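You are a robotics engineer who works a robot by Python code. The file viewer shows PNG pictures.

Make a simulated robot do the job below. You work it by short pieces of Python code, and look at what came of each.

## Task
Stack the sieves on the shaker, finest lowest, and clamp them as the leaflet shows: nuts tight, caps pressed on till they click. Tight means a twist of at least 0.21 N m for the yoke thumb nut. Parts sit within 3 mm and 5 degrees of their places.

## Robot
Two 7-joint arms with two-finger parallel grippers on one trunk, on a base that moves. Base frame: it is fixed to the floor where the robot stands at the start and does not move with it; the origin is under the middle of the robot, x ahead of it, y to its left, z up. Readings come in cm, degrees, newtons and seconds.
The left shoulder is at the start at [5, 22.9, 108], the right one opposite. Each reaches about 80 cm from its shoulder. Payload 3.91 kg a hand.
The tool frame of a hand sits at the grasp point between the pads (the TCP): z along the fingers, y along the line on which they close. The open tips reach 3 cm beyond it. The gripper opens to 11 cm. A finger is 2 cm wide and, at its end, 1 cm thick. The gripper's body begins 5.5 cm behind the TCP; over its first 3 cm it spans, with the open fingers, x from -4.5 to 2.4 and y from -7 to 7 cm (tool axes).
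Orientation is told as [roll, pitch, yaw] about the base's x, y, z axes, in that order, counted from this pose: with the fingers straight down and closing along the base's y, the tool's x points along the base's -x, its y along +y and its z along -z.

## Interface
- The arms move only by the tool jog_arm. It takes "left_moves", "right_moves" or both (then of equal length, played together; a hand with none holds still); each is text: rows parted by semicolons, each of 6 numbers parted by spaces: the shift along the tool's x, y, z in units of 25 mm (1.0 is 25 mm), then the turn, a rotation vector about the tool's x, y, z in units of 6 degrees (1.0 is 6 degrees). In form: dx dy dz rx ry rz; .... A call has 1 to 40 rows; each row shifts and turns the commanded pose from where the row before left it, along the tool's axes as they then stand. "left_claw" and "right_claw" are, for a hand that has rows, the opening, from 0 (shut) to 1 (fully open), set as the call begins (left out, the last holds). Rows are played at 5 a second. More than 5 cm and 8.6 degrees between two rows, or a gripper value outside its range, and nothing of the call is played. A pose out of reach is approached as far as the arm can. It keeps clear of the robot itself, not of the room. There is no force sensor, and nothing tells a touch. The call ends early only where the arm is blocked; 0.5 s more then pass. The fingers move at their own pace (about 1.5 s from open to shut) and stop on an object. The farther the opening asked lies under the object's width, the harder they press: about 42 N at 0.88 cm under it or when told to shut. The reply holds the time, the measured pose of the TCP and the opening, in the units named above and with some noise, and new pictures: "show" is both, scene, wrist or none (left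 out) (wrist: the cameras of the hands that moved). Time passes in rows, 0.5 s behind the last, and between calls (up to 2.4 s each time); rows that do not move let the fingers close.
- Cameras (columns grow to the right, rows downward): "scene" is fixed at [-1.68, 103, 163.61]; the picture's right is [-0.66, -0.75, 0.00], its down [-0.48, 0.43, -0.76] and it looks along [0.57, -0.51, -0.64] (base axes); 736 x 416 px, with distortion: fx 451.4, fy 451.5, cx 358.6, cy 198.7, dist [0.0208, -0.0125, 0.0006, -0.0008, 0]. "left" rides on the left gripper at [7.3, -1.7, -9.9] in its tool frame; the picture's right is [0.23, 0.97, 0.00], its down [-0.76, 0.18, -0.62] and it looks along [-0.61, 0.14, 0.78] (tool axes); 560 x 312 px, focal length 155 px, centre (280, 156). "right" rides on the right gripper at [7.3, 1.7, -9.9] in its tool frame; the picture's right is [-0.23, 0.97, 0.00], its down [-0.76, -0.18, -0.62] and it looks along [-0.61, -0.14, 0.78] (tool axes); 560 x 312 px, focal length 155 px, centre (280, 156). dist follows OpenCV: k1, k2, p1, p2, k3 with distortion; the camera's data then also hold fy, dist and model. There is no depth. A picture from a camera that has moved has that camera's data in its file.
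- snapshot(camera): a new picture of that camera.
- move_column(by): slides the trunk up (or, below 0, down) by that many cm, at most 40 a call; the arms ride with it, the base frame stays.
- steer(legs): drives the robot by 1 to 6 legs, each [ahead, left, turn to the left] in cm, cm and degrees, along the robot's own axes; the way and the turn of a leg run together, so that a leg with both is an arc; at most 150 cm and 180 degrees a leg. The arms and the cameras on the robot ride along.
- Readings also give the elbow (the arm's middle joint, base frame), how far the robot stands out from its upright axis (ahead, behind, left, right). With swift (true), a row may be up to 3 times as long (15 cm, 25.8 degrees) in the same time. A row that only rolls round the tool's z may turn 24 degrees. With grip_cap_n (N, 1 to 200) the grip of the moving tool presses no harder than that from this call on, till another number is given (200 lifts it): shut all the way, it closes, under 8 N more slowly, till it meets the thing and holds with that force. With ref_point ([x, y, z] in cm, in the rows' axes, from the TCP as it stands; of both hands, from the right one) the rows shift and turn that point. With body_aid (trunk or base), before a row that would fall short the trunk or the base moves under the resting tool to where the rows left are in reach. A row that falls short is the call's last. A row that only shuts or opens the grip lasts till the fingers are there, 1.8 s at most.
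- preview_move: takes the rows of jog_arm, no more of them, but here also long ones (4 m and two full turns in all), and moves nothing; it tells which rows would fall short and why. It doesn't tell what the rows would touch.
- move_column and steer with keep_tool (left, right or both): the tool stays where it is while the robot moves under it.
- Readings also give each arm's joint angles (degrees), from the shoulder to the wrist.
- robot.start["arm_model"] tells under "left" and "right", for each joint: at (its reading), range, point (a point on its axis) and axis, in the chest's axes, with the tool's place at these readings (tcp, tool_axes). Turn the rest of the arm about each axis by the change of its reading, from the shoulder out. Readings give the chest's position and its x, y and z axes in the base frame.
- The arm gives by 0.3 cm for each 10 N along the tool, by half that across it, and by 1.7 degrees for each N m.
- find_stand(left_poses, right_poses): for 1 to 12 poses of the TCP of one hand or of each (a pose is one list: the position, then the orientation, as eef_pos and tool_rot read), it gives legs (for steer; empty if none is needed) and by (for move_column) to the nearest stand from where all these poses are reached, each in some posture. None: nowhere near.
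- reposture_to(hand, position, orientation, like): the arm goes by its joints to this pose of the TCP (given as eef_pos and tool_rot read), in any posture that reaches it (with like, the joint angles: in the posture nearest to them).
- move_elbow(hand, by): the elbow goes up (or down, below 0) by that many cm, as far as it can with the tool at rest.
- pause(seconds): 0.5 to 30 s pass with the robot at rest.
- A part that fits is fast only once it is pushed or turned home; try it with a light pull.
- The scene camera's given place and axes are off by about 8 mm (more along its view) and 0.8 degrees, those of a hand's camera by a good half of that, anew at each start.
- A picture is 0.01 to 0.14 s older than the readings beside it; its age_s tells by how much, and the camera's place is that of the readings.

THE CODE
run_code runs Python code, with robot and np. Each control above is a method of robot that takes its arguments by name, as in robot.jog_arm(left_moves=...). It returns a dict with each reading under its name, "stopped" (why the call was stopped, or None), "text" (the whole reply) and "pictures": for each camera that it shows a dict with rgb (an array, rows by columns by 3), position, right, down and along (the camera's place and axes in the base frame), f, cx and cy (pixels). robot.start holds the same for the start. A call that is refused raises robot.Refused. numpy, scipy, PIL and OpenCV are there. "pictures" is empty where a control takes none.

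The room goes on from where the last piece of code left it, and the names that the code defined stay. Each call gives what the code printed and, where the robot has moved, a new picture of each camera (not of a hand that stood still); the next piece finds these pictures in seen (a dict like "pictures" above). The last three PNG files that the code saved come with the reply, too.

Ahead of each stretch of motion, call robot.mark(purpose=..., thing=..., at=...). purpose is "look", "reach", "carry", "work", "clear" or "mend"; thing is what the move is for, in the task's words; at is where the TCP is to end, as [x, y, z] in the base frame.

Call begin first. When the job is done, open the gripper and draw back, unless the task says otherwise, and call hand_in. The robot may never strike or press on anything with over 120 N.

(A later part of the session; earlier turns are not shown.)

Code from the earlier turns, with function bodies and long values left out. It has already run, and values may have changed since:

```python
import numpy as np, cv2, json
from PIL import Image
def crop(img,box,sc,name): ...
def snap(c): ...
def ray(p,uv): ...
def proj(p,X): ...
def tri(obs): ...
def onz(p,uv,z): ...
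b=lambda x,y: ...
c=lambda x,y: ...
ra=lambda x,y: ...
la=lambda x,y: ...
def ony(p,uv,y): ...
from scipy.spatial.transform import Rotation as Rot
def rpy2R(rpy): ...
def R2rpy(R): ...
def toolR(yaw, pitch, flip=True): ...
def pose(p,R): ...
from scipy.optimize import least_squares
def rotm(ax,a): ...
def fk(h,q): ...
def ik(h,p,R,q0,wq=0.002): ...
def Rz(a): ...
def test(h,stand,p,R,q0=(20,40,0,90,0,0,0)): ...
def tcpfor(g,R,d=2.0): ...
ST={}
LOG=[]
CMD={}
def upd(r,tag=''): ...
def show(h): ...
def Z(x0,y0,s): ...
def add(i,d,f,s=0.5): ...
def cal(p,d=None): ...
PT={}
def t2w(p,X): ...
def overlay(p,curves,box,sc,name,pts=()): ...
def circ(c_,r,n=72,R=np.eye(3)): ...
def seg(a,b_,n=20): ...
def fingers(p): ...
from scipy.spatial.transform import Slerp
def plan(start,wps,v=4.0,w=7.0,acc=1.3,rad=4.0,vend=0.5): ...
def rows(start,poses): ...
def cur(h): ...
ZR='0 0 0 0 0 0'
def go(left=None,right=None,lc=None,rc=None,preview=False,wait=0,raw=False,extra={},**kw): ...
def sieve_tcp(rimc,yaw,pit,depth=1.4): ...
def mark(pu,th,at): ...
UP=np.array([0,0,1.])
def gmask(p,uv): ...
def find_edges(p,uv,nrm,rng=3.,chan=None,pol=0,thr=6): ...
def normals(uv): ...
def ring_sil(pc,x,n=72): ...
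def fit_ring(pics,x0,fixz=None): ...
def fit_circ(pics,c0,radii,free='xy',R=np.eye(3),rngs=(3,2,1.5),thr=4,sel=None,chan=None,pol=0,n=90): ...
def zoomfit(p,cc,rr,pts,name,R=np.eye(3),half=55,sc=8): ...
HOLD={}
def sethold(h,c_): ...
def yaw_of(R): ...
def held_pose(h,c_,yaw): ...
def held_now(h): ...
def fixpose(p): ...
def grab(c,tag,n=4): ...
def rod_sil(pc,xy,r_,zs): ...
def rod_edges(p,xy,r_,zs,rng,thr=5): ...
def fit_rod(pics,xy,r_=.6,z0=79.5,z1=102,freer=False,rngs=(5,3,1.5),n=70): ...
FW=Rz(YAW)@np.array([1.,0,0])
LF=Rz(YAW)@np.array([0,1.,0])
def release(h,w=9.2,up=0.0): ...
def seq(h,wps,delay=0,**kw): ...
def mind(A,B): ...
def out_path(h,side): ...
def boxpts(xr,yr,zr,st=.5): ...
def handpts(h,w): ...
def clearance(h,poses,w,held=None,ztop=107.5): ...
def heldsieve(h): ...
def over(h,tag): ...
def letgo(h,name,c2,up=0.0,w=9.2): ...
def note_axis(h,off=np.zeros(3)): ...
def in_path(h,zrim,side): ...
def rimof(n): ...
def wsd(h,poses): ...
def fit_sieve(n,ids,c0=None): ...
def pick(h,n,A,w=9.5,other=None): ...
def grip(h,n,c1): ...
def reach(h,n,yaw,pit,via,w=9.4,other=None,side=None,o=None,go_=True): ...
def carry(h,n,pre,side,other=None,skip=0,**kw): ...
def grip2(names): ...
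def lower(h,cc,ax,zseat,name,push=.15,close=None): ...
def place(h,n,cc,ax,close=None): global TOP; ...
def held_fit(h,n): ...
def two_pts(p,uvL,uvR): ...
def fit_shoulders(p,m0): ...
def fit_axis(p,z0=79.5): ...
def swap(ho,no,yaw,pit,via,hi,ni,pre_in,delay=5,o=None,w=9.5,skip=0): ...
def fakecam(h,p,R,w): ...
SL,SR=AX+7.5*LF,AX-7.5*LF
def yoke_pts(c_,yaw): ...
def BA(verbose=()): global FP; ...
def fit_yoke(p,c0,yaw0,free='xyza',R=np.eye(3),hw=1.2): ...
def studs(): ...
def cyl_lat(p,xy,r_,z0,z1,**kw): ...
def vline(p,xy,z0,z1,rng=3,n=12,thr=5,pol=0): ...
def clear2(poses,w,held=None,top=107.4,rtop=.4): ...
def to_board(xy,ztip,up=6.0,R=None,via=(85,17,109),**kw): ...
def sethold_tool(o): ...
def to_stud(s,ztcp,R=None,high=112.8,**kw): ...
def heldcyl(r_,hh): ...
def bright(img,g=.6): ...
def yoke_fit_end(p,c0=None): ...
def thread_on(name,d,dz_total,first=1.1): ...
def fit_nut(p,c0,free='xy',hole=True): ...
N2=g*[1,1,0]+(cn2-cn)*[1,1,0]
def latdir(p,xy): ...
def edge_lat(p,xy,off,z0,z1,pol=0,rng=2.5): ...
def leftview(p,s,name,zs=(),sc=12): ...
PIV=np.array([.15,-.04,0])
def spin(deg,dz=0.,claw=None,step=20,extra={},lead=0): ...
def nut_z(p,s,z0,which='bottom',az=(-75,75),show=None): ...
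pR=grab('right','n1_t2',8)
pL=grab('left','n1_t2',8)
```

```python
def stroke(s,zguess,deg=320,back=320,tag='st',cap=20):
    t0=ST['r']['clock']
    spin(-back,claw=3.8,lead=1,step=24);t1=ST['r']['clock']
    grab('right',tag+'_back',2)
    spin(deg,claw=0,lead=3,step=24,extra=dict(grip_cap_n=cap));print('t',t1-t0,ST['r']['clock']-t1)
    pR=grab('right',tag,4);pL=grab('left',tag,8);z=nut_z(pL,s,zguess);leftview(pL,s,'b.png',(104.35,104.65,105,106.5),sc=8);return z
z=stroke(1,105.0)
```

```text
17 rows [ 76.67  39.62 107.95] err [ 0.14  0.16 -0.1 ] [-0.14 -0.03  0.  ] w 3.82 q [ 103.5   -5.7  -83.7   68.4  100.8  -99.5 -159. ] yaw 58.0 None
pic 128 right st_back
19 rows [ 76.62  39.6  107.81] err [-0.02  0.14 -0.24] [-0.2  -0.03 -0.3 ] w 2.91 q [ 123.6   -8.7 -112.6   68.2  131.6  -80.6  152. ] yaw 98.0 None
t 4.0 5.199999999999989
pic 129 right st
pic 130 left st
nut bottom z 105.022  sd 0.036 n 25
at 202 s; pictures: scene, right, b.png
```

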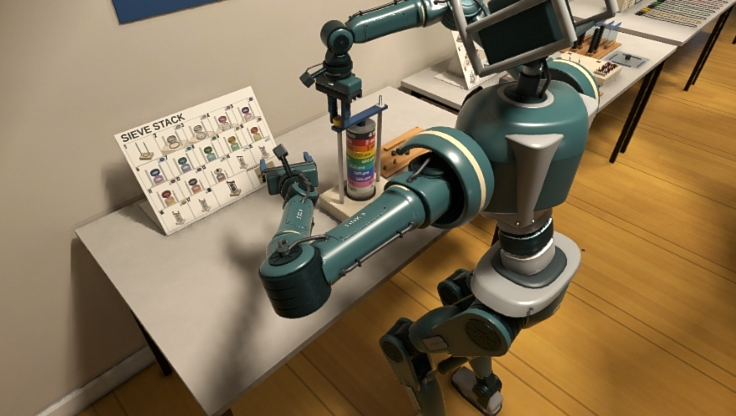

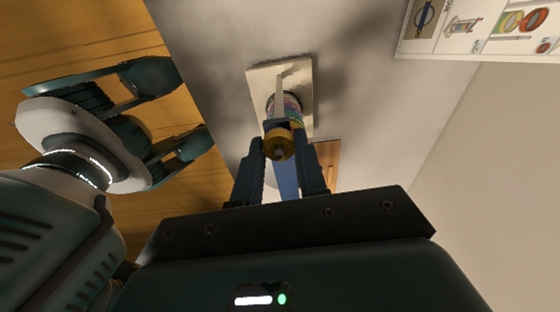

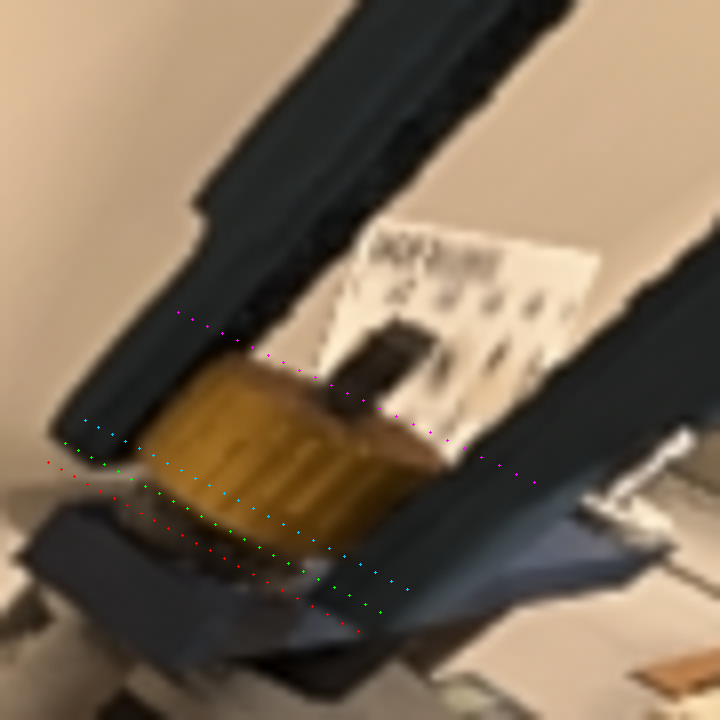

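```python
def rel_yaw(pa,pb):
    """true turn (deg, clockwise from above) of the hand in picture b against picture a, from the room's features"""
    ga,gb=[cv2.cvtColor(p['rgb'],cv2.COLOR_RGB2GRAY) for p in(pa,pb)]
    m=np.zeros(ga.shape,np.uint8);m[4:185,4:556]=255;m[105:,215:345]=0;m[:,:215]=0
    m[4:250,420:556]=255;m[180:,400:450]=0
    k=cv2.goodFeaturesToTrack(ga,200,.01,4,mask=m);k2,st,er=cv2.calcOpticalFlowPyrLK(ga,gb,k,None,winSize=(11,11),maxLevel=2)
    k,k2=k[st[:,0]==1,0],k2[st[:,0]==1,0];pc=cal(pa)
    X=np.array([onz(pc,u,78.) for u in k]);ok=np.array([ray(pc,u)[1][2]<-.3 for u in k]);X,k2=X[ok],k2[ok]
    def f(y):
        Q=Rot.from_rotvec(np.radians(y[:3])).as_matrix();q=dict(pc)
        for a in('right','down','along'): q[a]=Q@pc[a]
        q['position']=pa['tp']+Q@(pc['position']-pa['tp'])+y[3:]
        return np.r_[((proj(q,X)-k2)/.1).ravel(),y[:2]/.1,y[3:]/.15]
    r=least_squares(f,np.zeros(6),loss='cauchy');sd=np.sqrt(np.linalg.inv(r.jac.T@r.jac)[2,2])
    print('turn cw %.3f +- %.3f'%(-r.x[2],sd),r.x.round(2),len(X));return -r.x[2]
rel_yaw(LOG[126],LOG[129])
def stroke(s,zguess,deg=320,back=320,tag='st',cap=14,ref=None):
    spin(-back,claw=3.8,lead=1,step=24)
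    spin(deg,claw=0,lead=1,step=24,extra=dict(grip_cap_n=cap))
    pR=grab('right',tag,4);pL=grab('left',tag,8);z=nut_z(pL,s,zguess);leftview(pL,s,'b.png',(104.35,104.65,105,106.5),sc=8)
    lag=-rel_yaw(ref,pR) if ref is not None else None
    return z,lag
REF=LOG[129]
for k in range(3):
    z1,lag=stroke(1,z-.1,ref=REF);print('down by',round(z-z1,3),'lag',round(lag,2))
    stop=z-z1<.07 or lag>.2;z=z1
    if stop: break
```

```text
turn cw 0.352 +- 0.010 [-0.34  0.66 -0.35  0.3   0.1  -0.33] 139
17 rows [ 76.65  39.65 107.98] err [ 0.12  0.19 -0.07] [-0.19 -0.12 -0.1 ] w 3.78 q [ 103.5   -5.8  -84.    68.4  100.9  -99.3 -158.9] yaw 58.0 None
17 rows [ 76.57  39.66 107.86] err [-0.07  0.2  -0.19] [ 0.   0.  -0.2] w 2.84 q [ 123.1   -8.4 -111.8   68.4  130.9  -80.8  152.3] yaw 98.0 None
pic 131 right st
pic 132 left st
nut bottom z 104.899  sd 0.050 n 25
turn cw -0.077 +- 0.009 [ 0.21 -0.06  0.08 -0.02  0.03  0.03] 144
down by 0.123 lag 0.08
17 rows [ 76.67  39.68 108.07] err [0.14 0.22 0.02] [-0.16 -0.25 -0.3 ] w 3.84 q [ 103.2   -5.8  -83.4   68.6  100.1  -99.7 -158.6] yaw 58.0 None
17 rows [ 76.77  39.76 107.81] err [ 0.13  0.3  -0.24] [-0.1  -0.01 -0.2 ] w 2.83 q [ 123.1   -8.5 -111.8   68.3  130.7  -80.9  152.3] yaw 98.0 None
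pic 133 right st
pic 134 left st
nut bottom z 104.783  sd 0.032 n 24
turn cw -0.109 +- 0.009 [ 0.32 -0.18  0.11 -0.05 -0.07  0.03] 144
down by 0.116 lag 0.11
17 rows [ 76.73  39.73 107.84] err [ 0.2   0.27 -0.21] [-0.19 -0.12 -0.2 ] w 3.81 q [ 102.7   -5.8  -82.9   68.6   99.7 -100.  -158.6] yaw 58.0 None
17 rows [ 76.8   39.49 107.93] err [ 0.16  0.03 -0.12] [-0.2  -0.03 -0.1 ] w 2.88 q [ 122.7   -8.3 -111.1   68.3  129.9  -81.5  152.6] yaw 98.0 None
pic 135 right st
pic 136 left st
nut bottom z 104.724  sd 0.023 n 25
turn cw -0.301 +- 0.008 [ 0.04 -0.21  0.3  -0.02 -0.08  0.06] 144
down by 0.059 lag 0.3
at 229 s; pictures: scene, b.png
```

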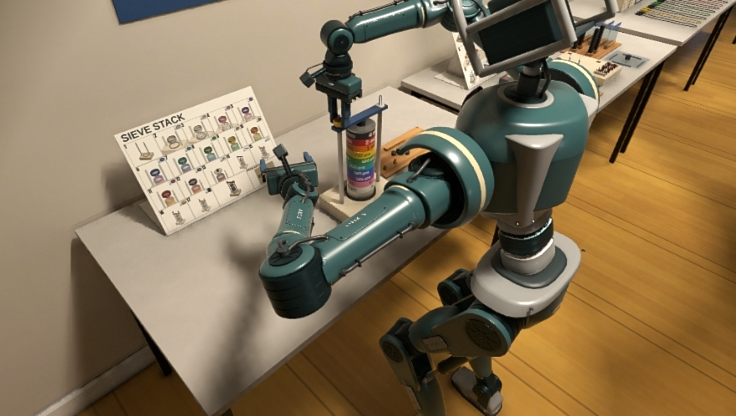

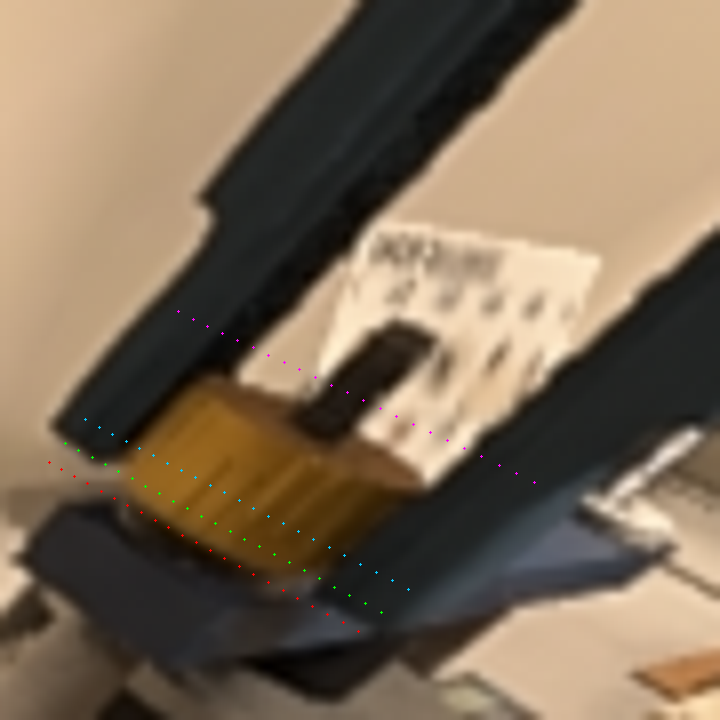

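```python
def abs_lag(ref,refyaw,p):
    """commanded minus true turn since the reference picture"""
    dc=(refyaw-yaw_of(CMD['right'][1])+180)%360-180;return dc-rel_yaw2(ref,p,dc)
def rel_yaw2(pa,pb,guess):
    ga,gb=[cv2.cvtColor(p['rgb'],cv2.COLOR_RGB2GRAY) for p in(pa,pb)]
    if 'mask' not in pa: gmask(pa,np.zeros((1,2)))
    m=np.zeros(ga.shape,np.uint8);m[6:200,6:554]=255;m[cv2.dilate(pa['mask'],np.ones((17,17),np.uint8))>0]=0;m[95:,245:320]=0
    k=cv2.goodFeaturesToTrack(ga,300,.008,4,mask=m)[:,0];pc=cal(pa)
    def cam(y):
        Q=Rot.from_rotvec(np.radians(y[:3])).as_matrix();q=dict(pc)
        for a in('right','down','along'): q[a]=Q@pc[a]
        q['position']=pa['tp']+Q@(pc['position']-pa['tp'])+y[3:];return q
    ok=np.array([ray(pc,u)[1][2]<-.3 for u in k]);k=k[ok];X=np.array([onz(pc,u,75.) for u in k])
    ok=X[:,0]>53;k,X=k[ok],X[ok]
    y=np.array([0,0,-guess,0,0,0.]);q=cam(y)
    # pre-warp picture a by the guessed turn (table plane), then track
    Hm,_=cv2.findHomography(k,proj(q,X));wa=cv2.warpPerspective(ga,Hm,ga.shape[::-1],flags=cv2.INTER_CUBIC);k1=proj(q,X).astype(np.float32)
    k2,st,er=cv2.calcOpticalFlowPyrLK(wa,gb,k1[:,None],None,winSize=(11,11),maxLevel=2);g=(st[:,0]==1)&gmask(pb,k1);X,k2=X[g],k2[g,0]
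    f=lambda y:np.r_[((proj(cam(y),X)-k2)/.1).ravel(),y[:2]/.15,y[3:]/.15]
    r=least_squares(f,y,loss='cauchy');print('   turn cw %.3f'%-r.x[2],r.x.round(2),len(X));return -r.x[2]
y0=yaw_of(CMD['right'][1]);REF=LOG[133]
print('lags',[round(-rel_yaw2(REF,LOG[i],0),2) for i in(129,131,135)])
mark('work','tighten the left thumb nut',CMD['right'][0])
spin(4,claw=0,lead=1,step=2,extra=dict(grip_cap_n=35))
p=grab('right','tight1',6);lag=abs_lag(REF,y0,p);print('lag %.2f deg = %.2f N m'%(lag,lag/1.7))
```

```text
turn cw 0.111 [-0.2   0.16 -0.11  0.03  0.02 -0.04] 77
   turn cw 0.027 [-0.01  0.07 -0.03 -0.01  0.05 -0.03] 77
   turn cw -0.205 [-0.19 -0.05  0.21  0.   -0.07  0.01] 77
lags [np.float64(-0.11), np.float64(-0.03), np.float64(0.21)]
3 rows [ 76.79  39.52 107.93] err [ 0.16  0.06 -0.12] [-0.2  -0.01  0.3 ] w 2.8 q [ 122.9   -8.4 -111.3   68.2  130.3  -81.4  156. ] yaw 94.0 None
pic 137 right tight1
   turn cw 3.360 [-0.09 -0.29 -3.36 -0.15 -0.07 -0.12] 56
lag 0.64 deg = 0.38 N m
at 230 s; pictures: scene, right
```

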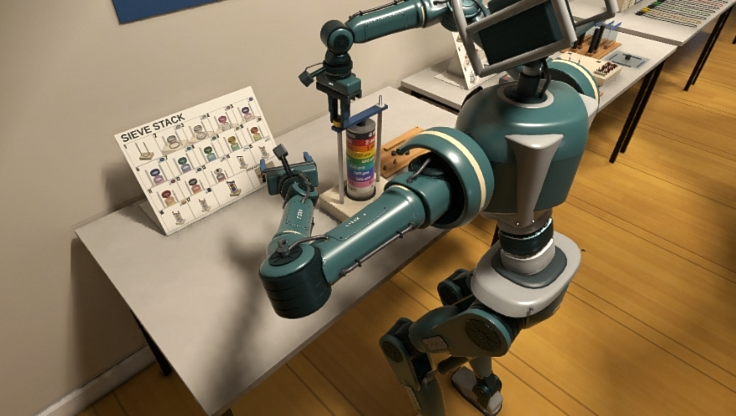

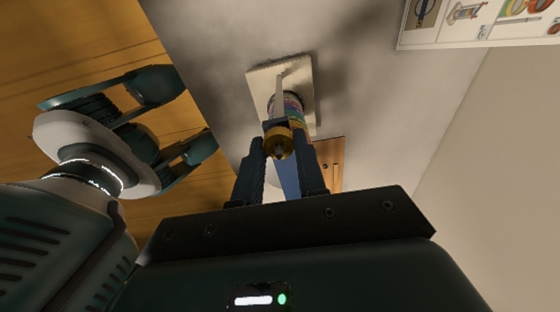

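```python
pa=grab('left','tight1',10)
spin(3,step=1.5)
p=grab('right','tight2',6);lag=abs_lag(REF,y0,p);print('lag %.2f deg = %.2f N m'%(lag,lag/1.7))
pb=grab('left','tight2',10);nut_z(pb,1,104.72)
Image.fromarray(np.hstack([overlay(q_,[],(405,75,455,115),10,None) for q_ in(LOG[136],pa,pb)])).save('a.png')
```

```text
pic 138 left tight1
2 rows [ 76.79  39.51 107.93] err [ 0.17  0.05 -0.12] [-0.2  0.1  0.4] w 2.8 q [ 123.1   -8.4 -111.6   68.3  130.6  -81.2  158.7] yaw 91.0 None
pic 139 right tight2
   turn cw 6.161 [-0.32 -0.53 -6.16 -0.27  0.03 -0.22] 34
lag 0.84 deg = 0.49 N m
pic 140 left tight2
nut bottom z 104.725  sd 0.027 n 21
at 230 s; pictures: scene, a.png
```

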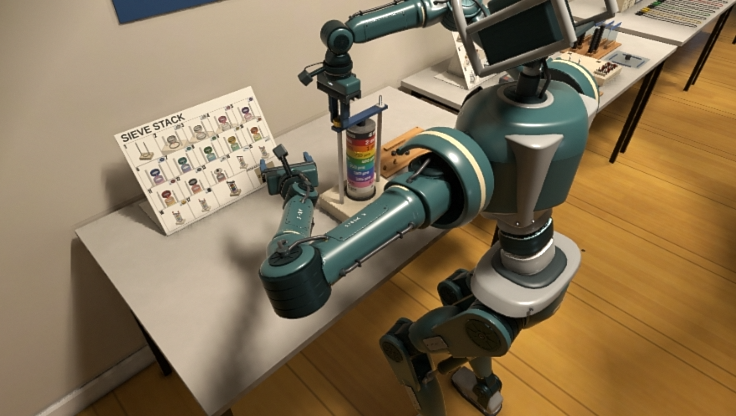

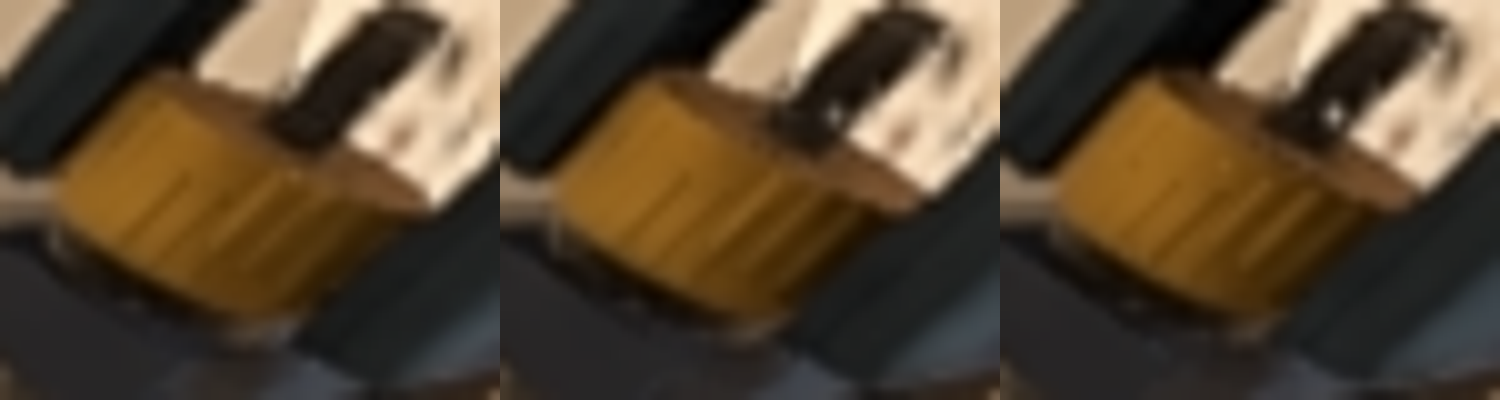

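```python
import inspect
p0,R0=CMD['right']
g=np.r_[N2[:2],77.58]
wps=[(p0+5.8*UP,toolR(112,0)),(np.array([85.5,16,112.]),toolR(200,0)),(g+7*UP,toolR(320,0)),(g,toolR(320,0))]
ps=seq('right',wps,rad=4,vend=.35,acc=1.1,w=8.2)
print(len(ps),clear2(ps[3:],4.8))
go(right=ps,raw=True,preview=True)
mark('clear','left thumb nut',p0)
release('right',4.8)
pR=grab('right','n1_rel',4);print('lag after release',abs_lag(REF,y0,pR))
pL=grab('left','n1_rel',8);nut_z(pL,1,104.72);leftview(pL,1,'b.png',(104.35,104.65,105.95,107.3),sc=8)
```

```text
40 (np.float64(1.61), 1)
40 rows: right hand would fall short: row 6, 7, 8, 9, 10, 20, 21, 24, 26, 28, 31, 34, 36, 37, 39 (row 6: joint 5, 7 at its end (1 is at the shoulder); short by 0.4 cm and 5.0 degrees; another posture of the arm reaches the last pose; with body_aid the robot looks for a place from which the rows are in reach)
1 rows right [ 76.71  39.57 107.91] err [ 0.09  0.11 -0.14] [ -0.2  -0.2 -89.1] w 4.79 q [ 123.1   -8.4 -111.7   68.1  130.7  -81.3  159.1] el [65.36, 12.37, 130.33] cz 114.41
["right joints allow a turn about the tool's z of: [30.0, -340.0]"]
pic 141 right n1_rel
   turn cw 6.895 [-0.3  -0.65 -6.9  -0.29  0.02 -0.16] 34
lag after release 0.10474528161840979
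pic 142 left n1_rel
numpy/_core/fromnumeric.py:3860: RuntimeWarning: Mean of empty slice.
  return _methods._mean(a, axis=axis, dtype=dtype,
numpy/_core/_methods.py:144: RuntimeWarning: invalid value encountered in scalar divide
  ret = ret.dtype.type(ret / rcount)
numpy/_core/_methods.py:222: RuntimeWarning: Degrees of freedom <= 0 for slice
  ret = _var(a, axis=axis, dtype=dtype, out=out, ddof=ddof,
numpy/_core/_methods.py:180: RuntimeWarning: invalid value encountered in divide
  arrmean = um.true_divide(arrmean, div, out=arrmean,
numpy/_core/_methods.py:214: RuntimeWarning: invalid value encountered in scalar divide
  ret = ret.dtype.type(ret / rcount)
nut bottom z nan  sd nan n 0
at 231 s; pictures: scene, right, b.png
```

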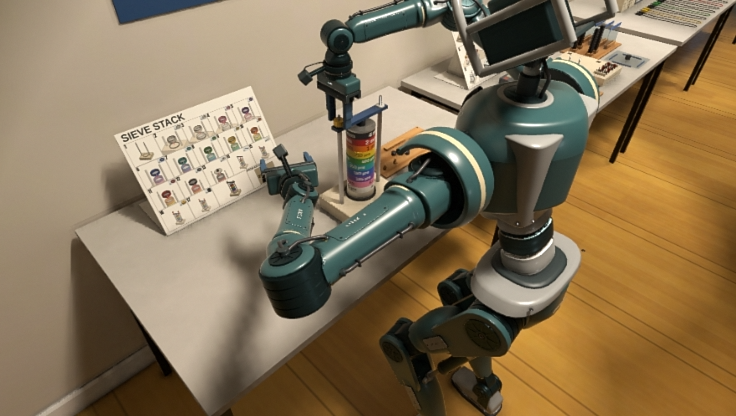

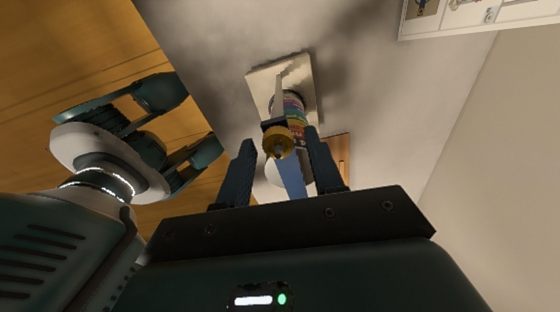

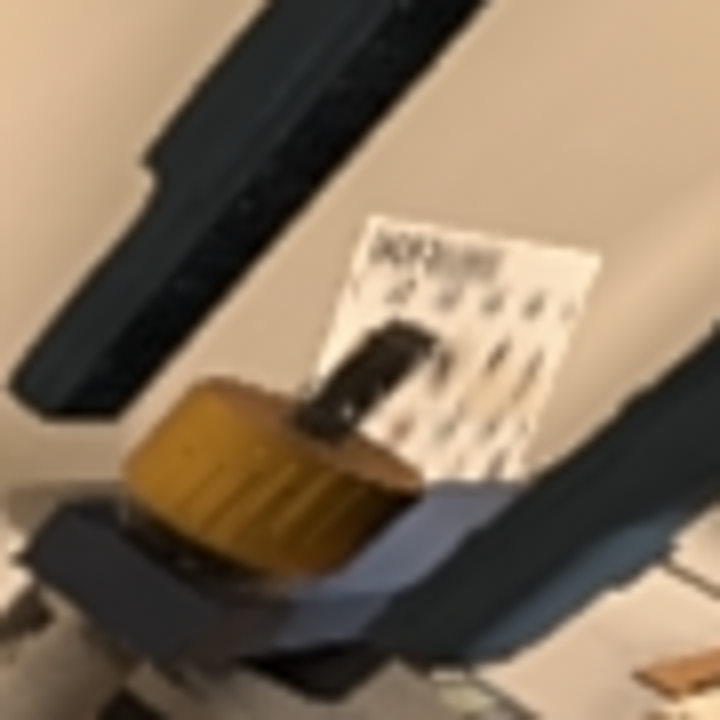

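```python
R0=np.diag([-1.,1,-1])
upd(ST['r']);print(ST['right']['R'].round(2),yaw_of(CMD['right'][1]),(toolR(91,0)-CMD['right'][1]).round(4).max())
pL=grab('left','n1_rel',8);nut_z(pL,1,104.72);leftview(pL,1,'b.png',(104.35,104.65,105.95,107.3),sc=8)
pa,Ra=CMD['right']
gN=np.r_[N2[:2],77.58]
wps=[(pa+5.8*UP,toolR(112,0)),(np.array([85.5,16,112.]),toolR(200,0)),(gN+7*UP,toolR(320,0)),(gN,toolR(320,0))]
ps=seq('right',wps,rad=4,vend=.35,acc=1.1,w=8.2)
print(len(ps),clear2(ps[3:],4.8))
go(right=ps,raw=True,preview=True);
```

```text
[[-0.02  1.    0.  ]
 [ 1.    0.02 -0.  ]
 [-0.    0.   -1.  ]] 91.00000000000003 0.0
pic 143 left n1_rel
nut bottom z 104.724  sd 0.024 n 25
34 (np.float64(2.58), 5)
34 rows: every row is in reach
at 231 s; pictures: scene, b.png
```

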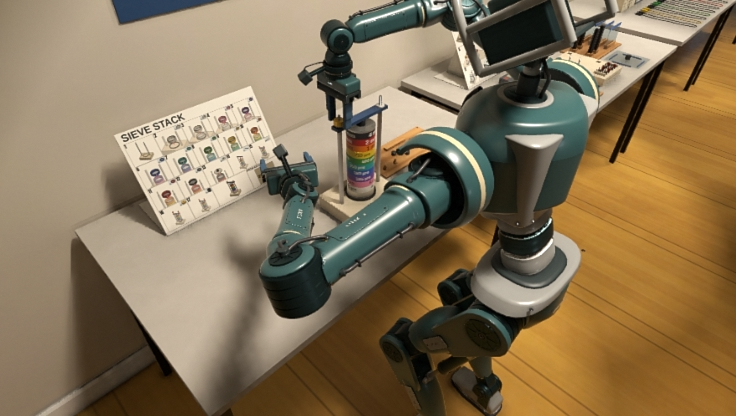

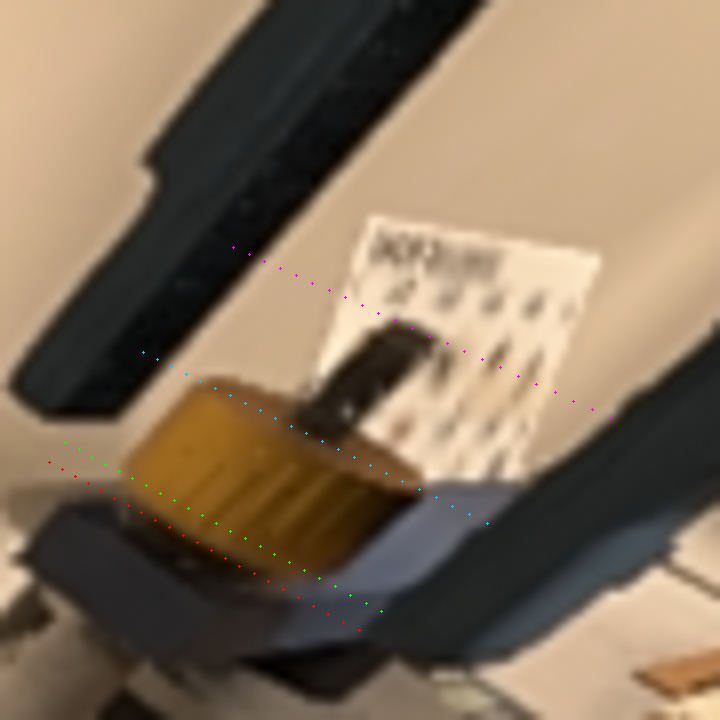

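```python
mark('reach','second thumb nut',gN)
go(right=ps,raw=True)
pR=grab('right','n2_at',4)
c,r,e=fit_nut(pR,np.r_[PT['n2c'][:2],75.7])
print('nut in tool',((c-pR['tp'])@pR['tR']).round(2))
overlay(pR,[circ(c,1.4,48),circ(c,.41,24)],(220,90,340,200),7,'a.png');
```

```text
34 rows right [ 89.9 -10.4  77.8] err [-0.15  0.2   0.22] [-0.2  0.1 -0.3] w 4.81 q [  78.3   46.  -105.6   57.5   96.1  -65.5 -125.2] el [63.21, -15.56, 109.21] cz 114.25
["right joints allow a turn about the tool's z of: [300.0, -40.0]"]
pic 144 right n2_at
fit [ 89.84 -10.38  75.7 ] [1.4  0.41] med 0.13 n 74
nut in tool [-0.08  0.01  2.08]
at 238 s; pictures: scene, right, a.png
```

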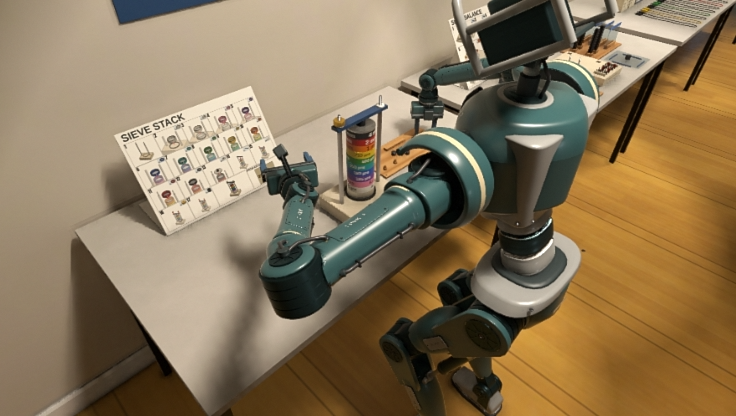

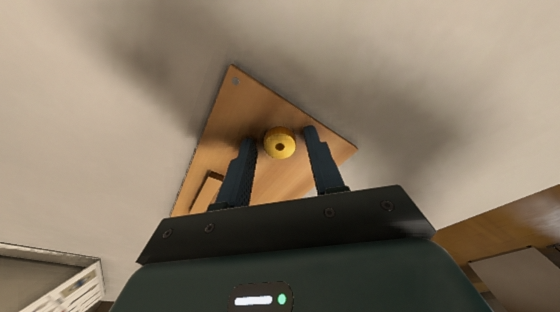

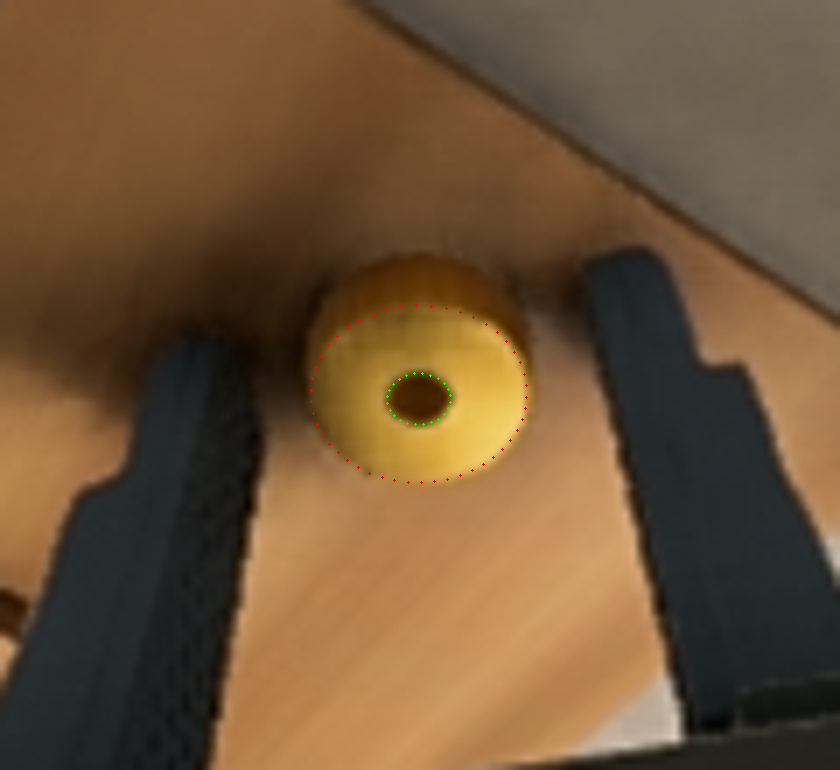

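```python
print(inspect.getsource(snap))
for p in (LOG[115],LOG[116],pR):
    c0=p['tp']+p['tR']@np.array([.03,-.04,1.9])
    c,r,e=fit_nut(p,c0,'xyz');print(p['tag'],p['tp'].round(2),((c-p['tp'])@p['tR']).round(3))
    c,r,e=fit_nut(p,c0,'xy');print('   ',((c-p['tp'])@p['tR']).round(3))
zs=[]
for i in range(8):
    r=robot.snapshot(camera='right');zs.append(r['right_eef_pos'])
print(np.array(zs))
```

```text
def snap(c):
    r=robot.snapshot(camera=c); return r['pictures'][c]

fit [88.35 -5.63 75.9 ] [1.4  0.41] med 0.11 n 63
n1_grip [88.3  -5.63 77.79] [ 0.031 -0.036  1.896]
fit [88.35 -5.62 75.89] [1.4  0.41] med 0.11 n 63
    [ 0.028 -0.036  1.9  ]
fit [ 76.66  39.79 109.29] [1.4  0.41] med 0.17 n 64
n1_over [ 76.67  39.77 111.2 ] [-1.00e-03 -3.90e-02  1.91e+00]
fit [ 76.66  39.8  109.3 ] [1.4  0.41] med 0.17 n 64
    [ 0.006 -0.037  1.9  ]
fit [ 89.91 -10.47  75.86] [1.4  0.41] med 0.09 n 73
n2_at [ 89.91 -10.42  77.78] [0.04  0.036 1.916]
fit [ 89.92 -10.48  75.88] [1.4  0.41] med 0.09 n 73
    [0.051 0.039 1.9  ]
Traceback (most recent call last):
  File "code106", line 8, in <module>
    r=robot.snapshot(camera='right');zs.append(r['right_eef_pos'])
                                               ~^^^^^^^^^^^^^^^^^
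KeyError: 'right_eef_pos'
at 238 s; pictures: none, as the robot has not moved
```

```python
go(right=[],rc=0,extra=dict(grip_cap_n=20))
pR=grab('right','n2_grip',4)
c0=pR['tp']+pR['tR']@np.array([.03,-.04,1.9])
c,r,e=fit_nut(pR,c0,'xyz');print(((c-pR['tp'])@pR['tR']).round(3))
c,r,e=fit_nut(pR,c0,'xy');o=(c-pR['tp'])@pR['tR'];print(o.round(3))
overlay(pR,[circ(c,1.4,48),circ(c,.41,24)],(220,90,340,200),7,'a.png');
for i in (116,118,120,122): print(LOG[i]['tag'],LOG[i]['tp'].round(2),yaw_of(LOG[i]['tR']).round(1))
for i in (104,106,107,109,111): print(LOG[i]['tag'],LOG[i]['cam'],LOG[i]['tp'].round(2),yaw_of(LOG[i]['tR']).round(1))
```

```text
1 rows right [ 89.87 -10.43  77.79] err [-0.18  0.17  0.21] [-0.1  0.1 -0.3] w 2.9 q [  78.2   46.3 -105.5   57.7   96.1  -65.4 -125.2] el [62.78, -15.48, 109.18] cz 114.25
["right joints allow a turn about the tool's z of: [300.0, -40.0]"]
pic 145 right n2_grip
fit [ 89.94 -10.44  75.88] [1.4  0.41] med 0.07 n 63
[ 0.051 -0.035  1.899]
fit [ 89.94 -10.44  75.88] [1.4  0.41] med 0.07 n 63
[ 0.05  -0.035  1.9  ]
n1_over [ 76.67  39.77 111.2 ] 47.9
n1_over2 [ 76.54  39.68 110.73] 47.9
n1_on [ 76.57  39.59 110.  ] 47.9
n1_on2 [ 76.5   39.75 108.48] 47.9
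w2_over right [ 77.38  24.87 110.66] -86.9
w2_down right [ 77.44  24.86 109.99] -86.9
w2_blk right [ 77.44  24.86 109.99] -86.9
w2_blk2 right [ 77.43  25.03 109.59] -86.9
w2_down right [ 77.41  24.95 107.58] -86.8
at 240 s; pictures: scene, right, a.png
```

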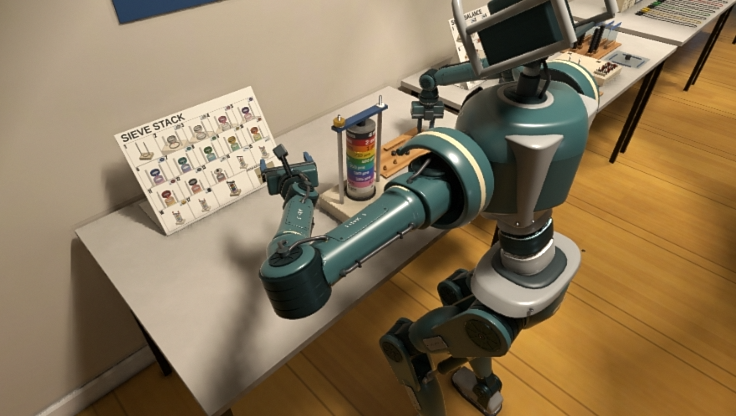

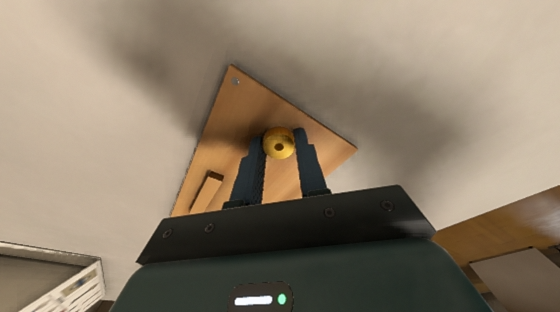

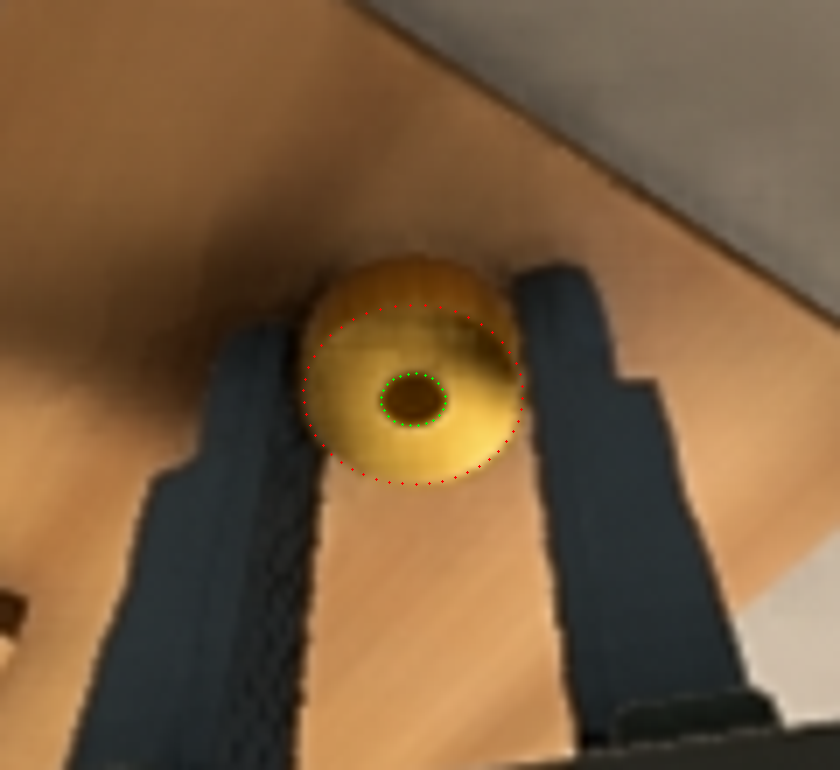

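```python
sethold_tool([.05,-.035,1.9])
TS={1:np.array([76.59,39.62,0]),-1:np.array([77.48,24.56,0])}
PIV=np.array([.18,-.04,0.])
pa,Ra=CMD['right'];Rb=toolR(48,0);S_=TS[-1]-Rb@PIV
Rm=Slerp([0,1],Rot.from_matrix([Ra,Rb]))
ps=seq('right',[(pa+7*UP,Ra),(np.array([84.5,11.5,110.]),Rm(.65).as_matrix()),(S_+113.4*UP+.8*FW-1*LF,Rb),(S_+110.9*UP,Rb)],rad=4,vend=.3,acc=1.0)
print(len(ps),clear2(ps[:-3],2.9,heldcyl(1.5,1.25)),S_)
r=go(right=ps,raw=True,preview=True)
if 'every row' in r['text']:
    mark('carry','second thumb nut',S_+110.9*UP)
    go(right=ps,raw=True)
    pR=grab('right','n2_over',4);pL=grab('left','n2_over',8)
    leftview(pL,-1,'b.png',(104.35,104.65,107.3),sc=10)
    overlay(pR,[],(220,90,340,200),7,'a.png')
```

```text
20 (np.float64(2.45), 16) [77.38928228 24.39946871  0.        ]
20 rows: every row is in reach
20 rows right [ 77.6   24.75 110.99] err [0.21 0.35 0.09] [-0.2 -0.1 -0.3] w 2.87 q [ 110.9   20.9  -88.9   90.8  109.7  -98.3 -153.1] el [68.06, -3.63, 125.02] cz 114.49
["right joints allow a turn about the tool's z of: [360.0, -20.0]"]
pic 146 right n2_over
pic 147 left n2_over
at 244 s; pictures: scene, right, b.png, a.png
```

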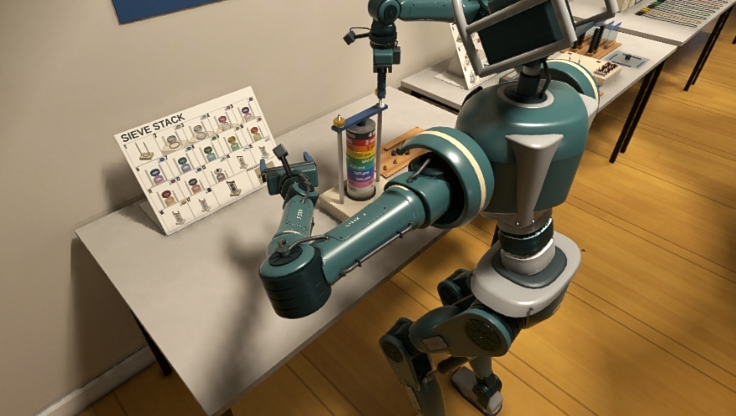

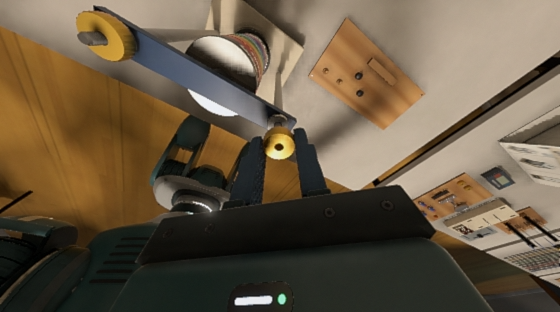

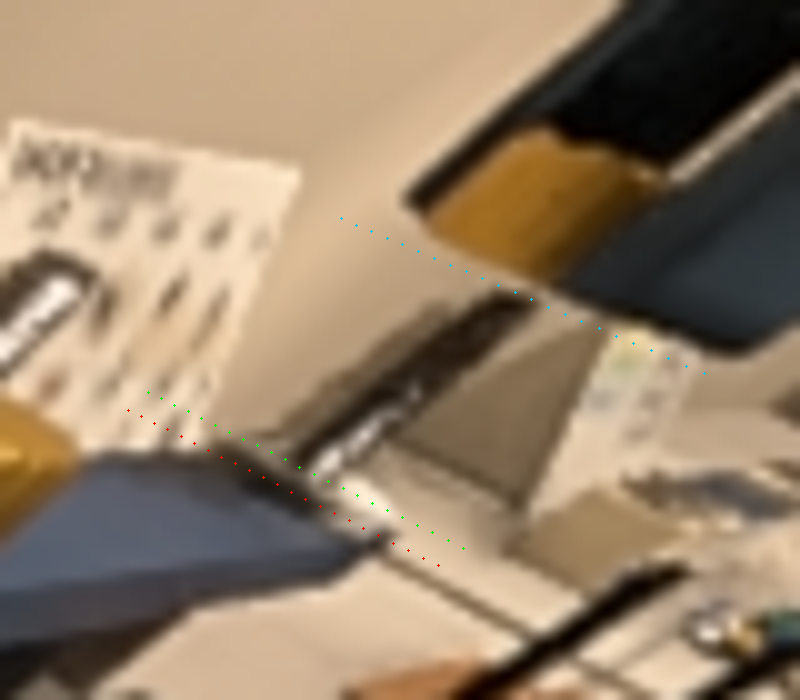

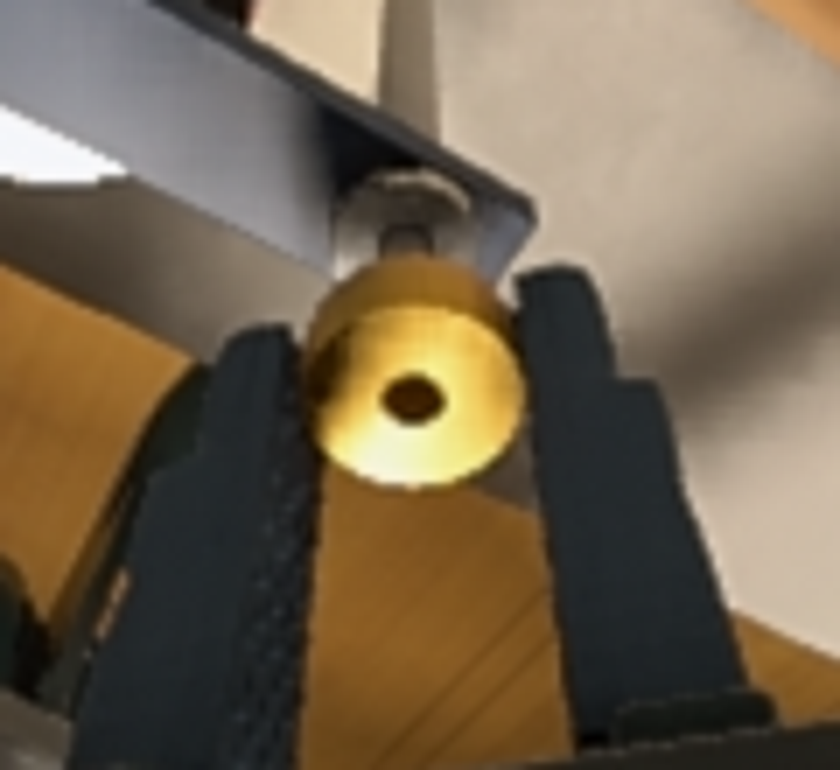

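```python
def rel_right(p,Sxy,o=None):
    c0=p['tp']+p['tR']@(HOLD['right']['o'] if o is None else o)
    c,r,e=fit_nut(p,c0,'xy');pc=cal(p);v=pc['position']-c;v[2]=0;v/=np.linalg.norm(v)
    cw,rw,ew=fit_circ([p],np.r_[c[:2],104.65],[1.2],'xyr',n=48,rngs=(3,2,1.5),thr=3,sel=lambda e,k:e@v>.1)
    lat=latdir(p,c)
    print(p['tag'],'washer - nut',(cw-c).round(3),'lat',((cw-c)@lat).round(3),'toward cam',((cw-c)@v).round(3),lat.round(2),v.round(2))
    return c,cw,rw,ew
for i in (116,118,120,146):
    p=LOG[i];c,cw,rw,ew=rel_right(p,None)
    if i in(118,146): overlay(p,[circ(c,1.4,48),circ(cw,rw[0],48),circ(np.r_[c[:2],104.65],.4,24)],(255,105,305,165),14,'a%d.png'%i)
```

```text
fit [ 76.66  39.8  109.3 ] [1.4  0.41] med 0.17 n 64
fit [ 76.75  39.67 104.65] [1.059] med 0.18 n 21
n1_over washer - nut [ 0.088 -0.122 -4.647] lat 0.15 toward cam 0.003 [ 0.57 -0.82  0.  ] [0.82 0.57 0.  ]
fit [ 76.53  39.7  108.83] [1.4  0.41] med 0.18 n 64
fit [ 76.65  39.73 104.65] [1.184] med 0.08 n 22
n1_over2 washer - nut [ 0.125  0.031 -4.181] lat 0.046 toward cam 0.121 [ 0.57 -0.82  0.  ] [0.82 0.57 0.  ]
fit [ 76.58  39.63 108.1 ] [1.4  0.41] med 0.16 n 57
fit [ 76.74  39.81 104.65] [0.995] med 0.18 n 21
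n1_on washer - nut [ 0.163  0.178 -3.453] lat -0.054 toward cam 0.235 [ 0.57 -0.82  0.  ] [0.82 0.57 0.  ]
fit [ 77.58  24.78 109.05] [1.4  0.41] med 0.15 n 63
fit [ 77.46  24.84 104.65] [1.264] med 0.26 n 21
n2_over washer - nut [-0.118  0.06  -4.401] lat -0.116 toward cam -0.064 [ 0.56 -0.83  0.  ] [0.83 0.56 0.  ]
at 244 s; pictures: a118.png, a146.png
```

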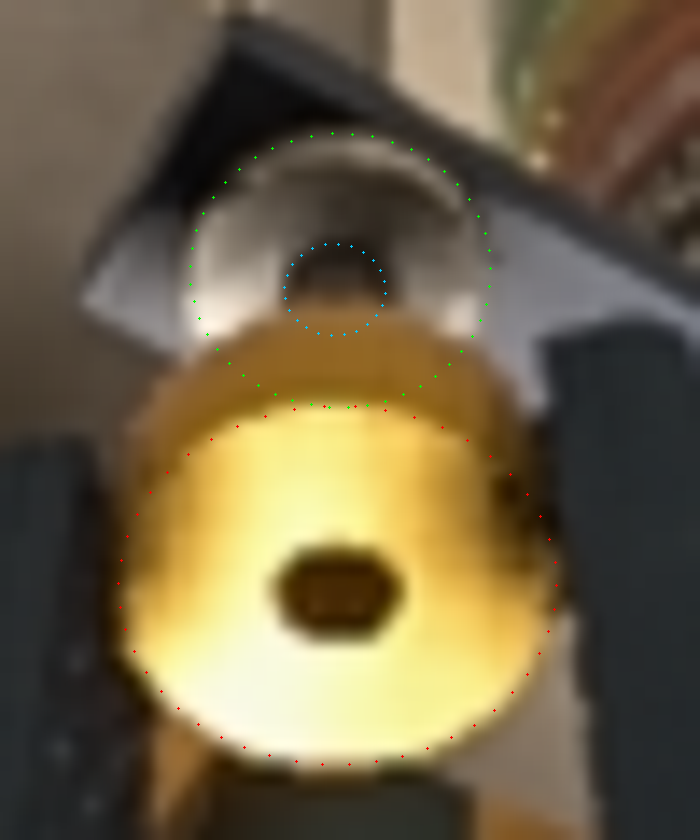

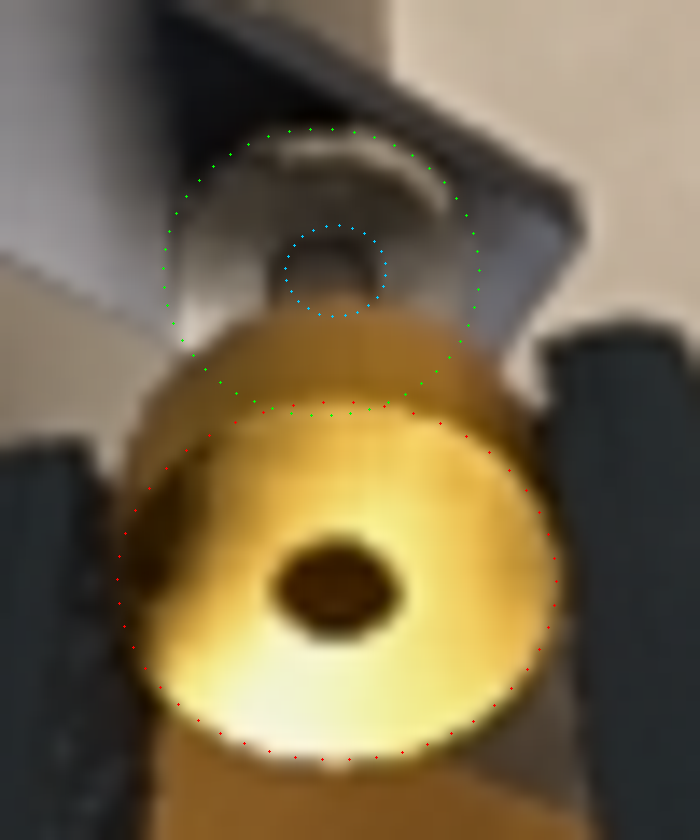

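```python
pL=LOG[147]
def left_rel(p,s,zn0,zn1,show=None):
    S_=(SL+.243*latdir(p,SL)) if s==1 else (SR+.3*latdir(p,SR))
    a=edge_lat(p,S_,.4,106.0,106.95,pol=0,rng=2);b=edge_lat(p,S_,-.4,106.0,106.95,pol=0,rng=2)
    n1=edge_lat(p,S_,1.5,zn0,zn1,rng=2.5)
    print(p['tag'],'stud edges %.3f %.3f mid %.3f | nut edge %.3f (sd %.3f) -> nut centre - stud %.3f'%(a[0],b[0],(a[0]+b[0])/2,n1[0],n1[1],n1[0]-1.5-(a[0]+b[0])/2),latdir(p,S_).round(2))
    if show:
        lat=latdir(p,S_);C=[np.array([S_+z*UP+t*lat for z in np.linspace(104.6,109.5,40)]) for t in(0,1.5,-1.5,.4,-.4)]
        overlay(p,C,(400,25,500,115) if s==1 else (455,50,525,110),12,show,np.vstack([a[2],b[2],n1[2]]))
left_rel(LOG[147],-1,107.95,108.75,'a.png')
left_rel(LOG[117],1,108.25,109.0)
left_rel(LOG[119],1,107.8,108.55,'b.png')
left_rel(LOG[143],1,104.9,105.75)
```

```text
n2_over stud edges 0.417 -0.400 mid 0.008 | nut edge nan (sd nan) -> nut centre - stud nan [0.97 0.24 0.  ]
n1_over stud edges 0.334 -0.335 mid -0.000 | nut edge 1.710 (sd 0.002) -> nut centre - stud 0.210 [0.94 0.35 0.  ]
n1_over2 stud edges 0.338 -0.338 mid -0.000 | nut edge 1.699 (sd 0.006) -> nut centre - stud 0.200 [0.94 0.35 0.  ]
n1_rel stud edges 0.303 -0.362 mid -0.029 | nut edge 1.453 (sd 0.004) -> nut centre - stud -0.017 [0.94 0.35 0.  ]
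at 244 s; pictures: a.png, b.png
```

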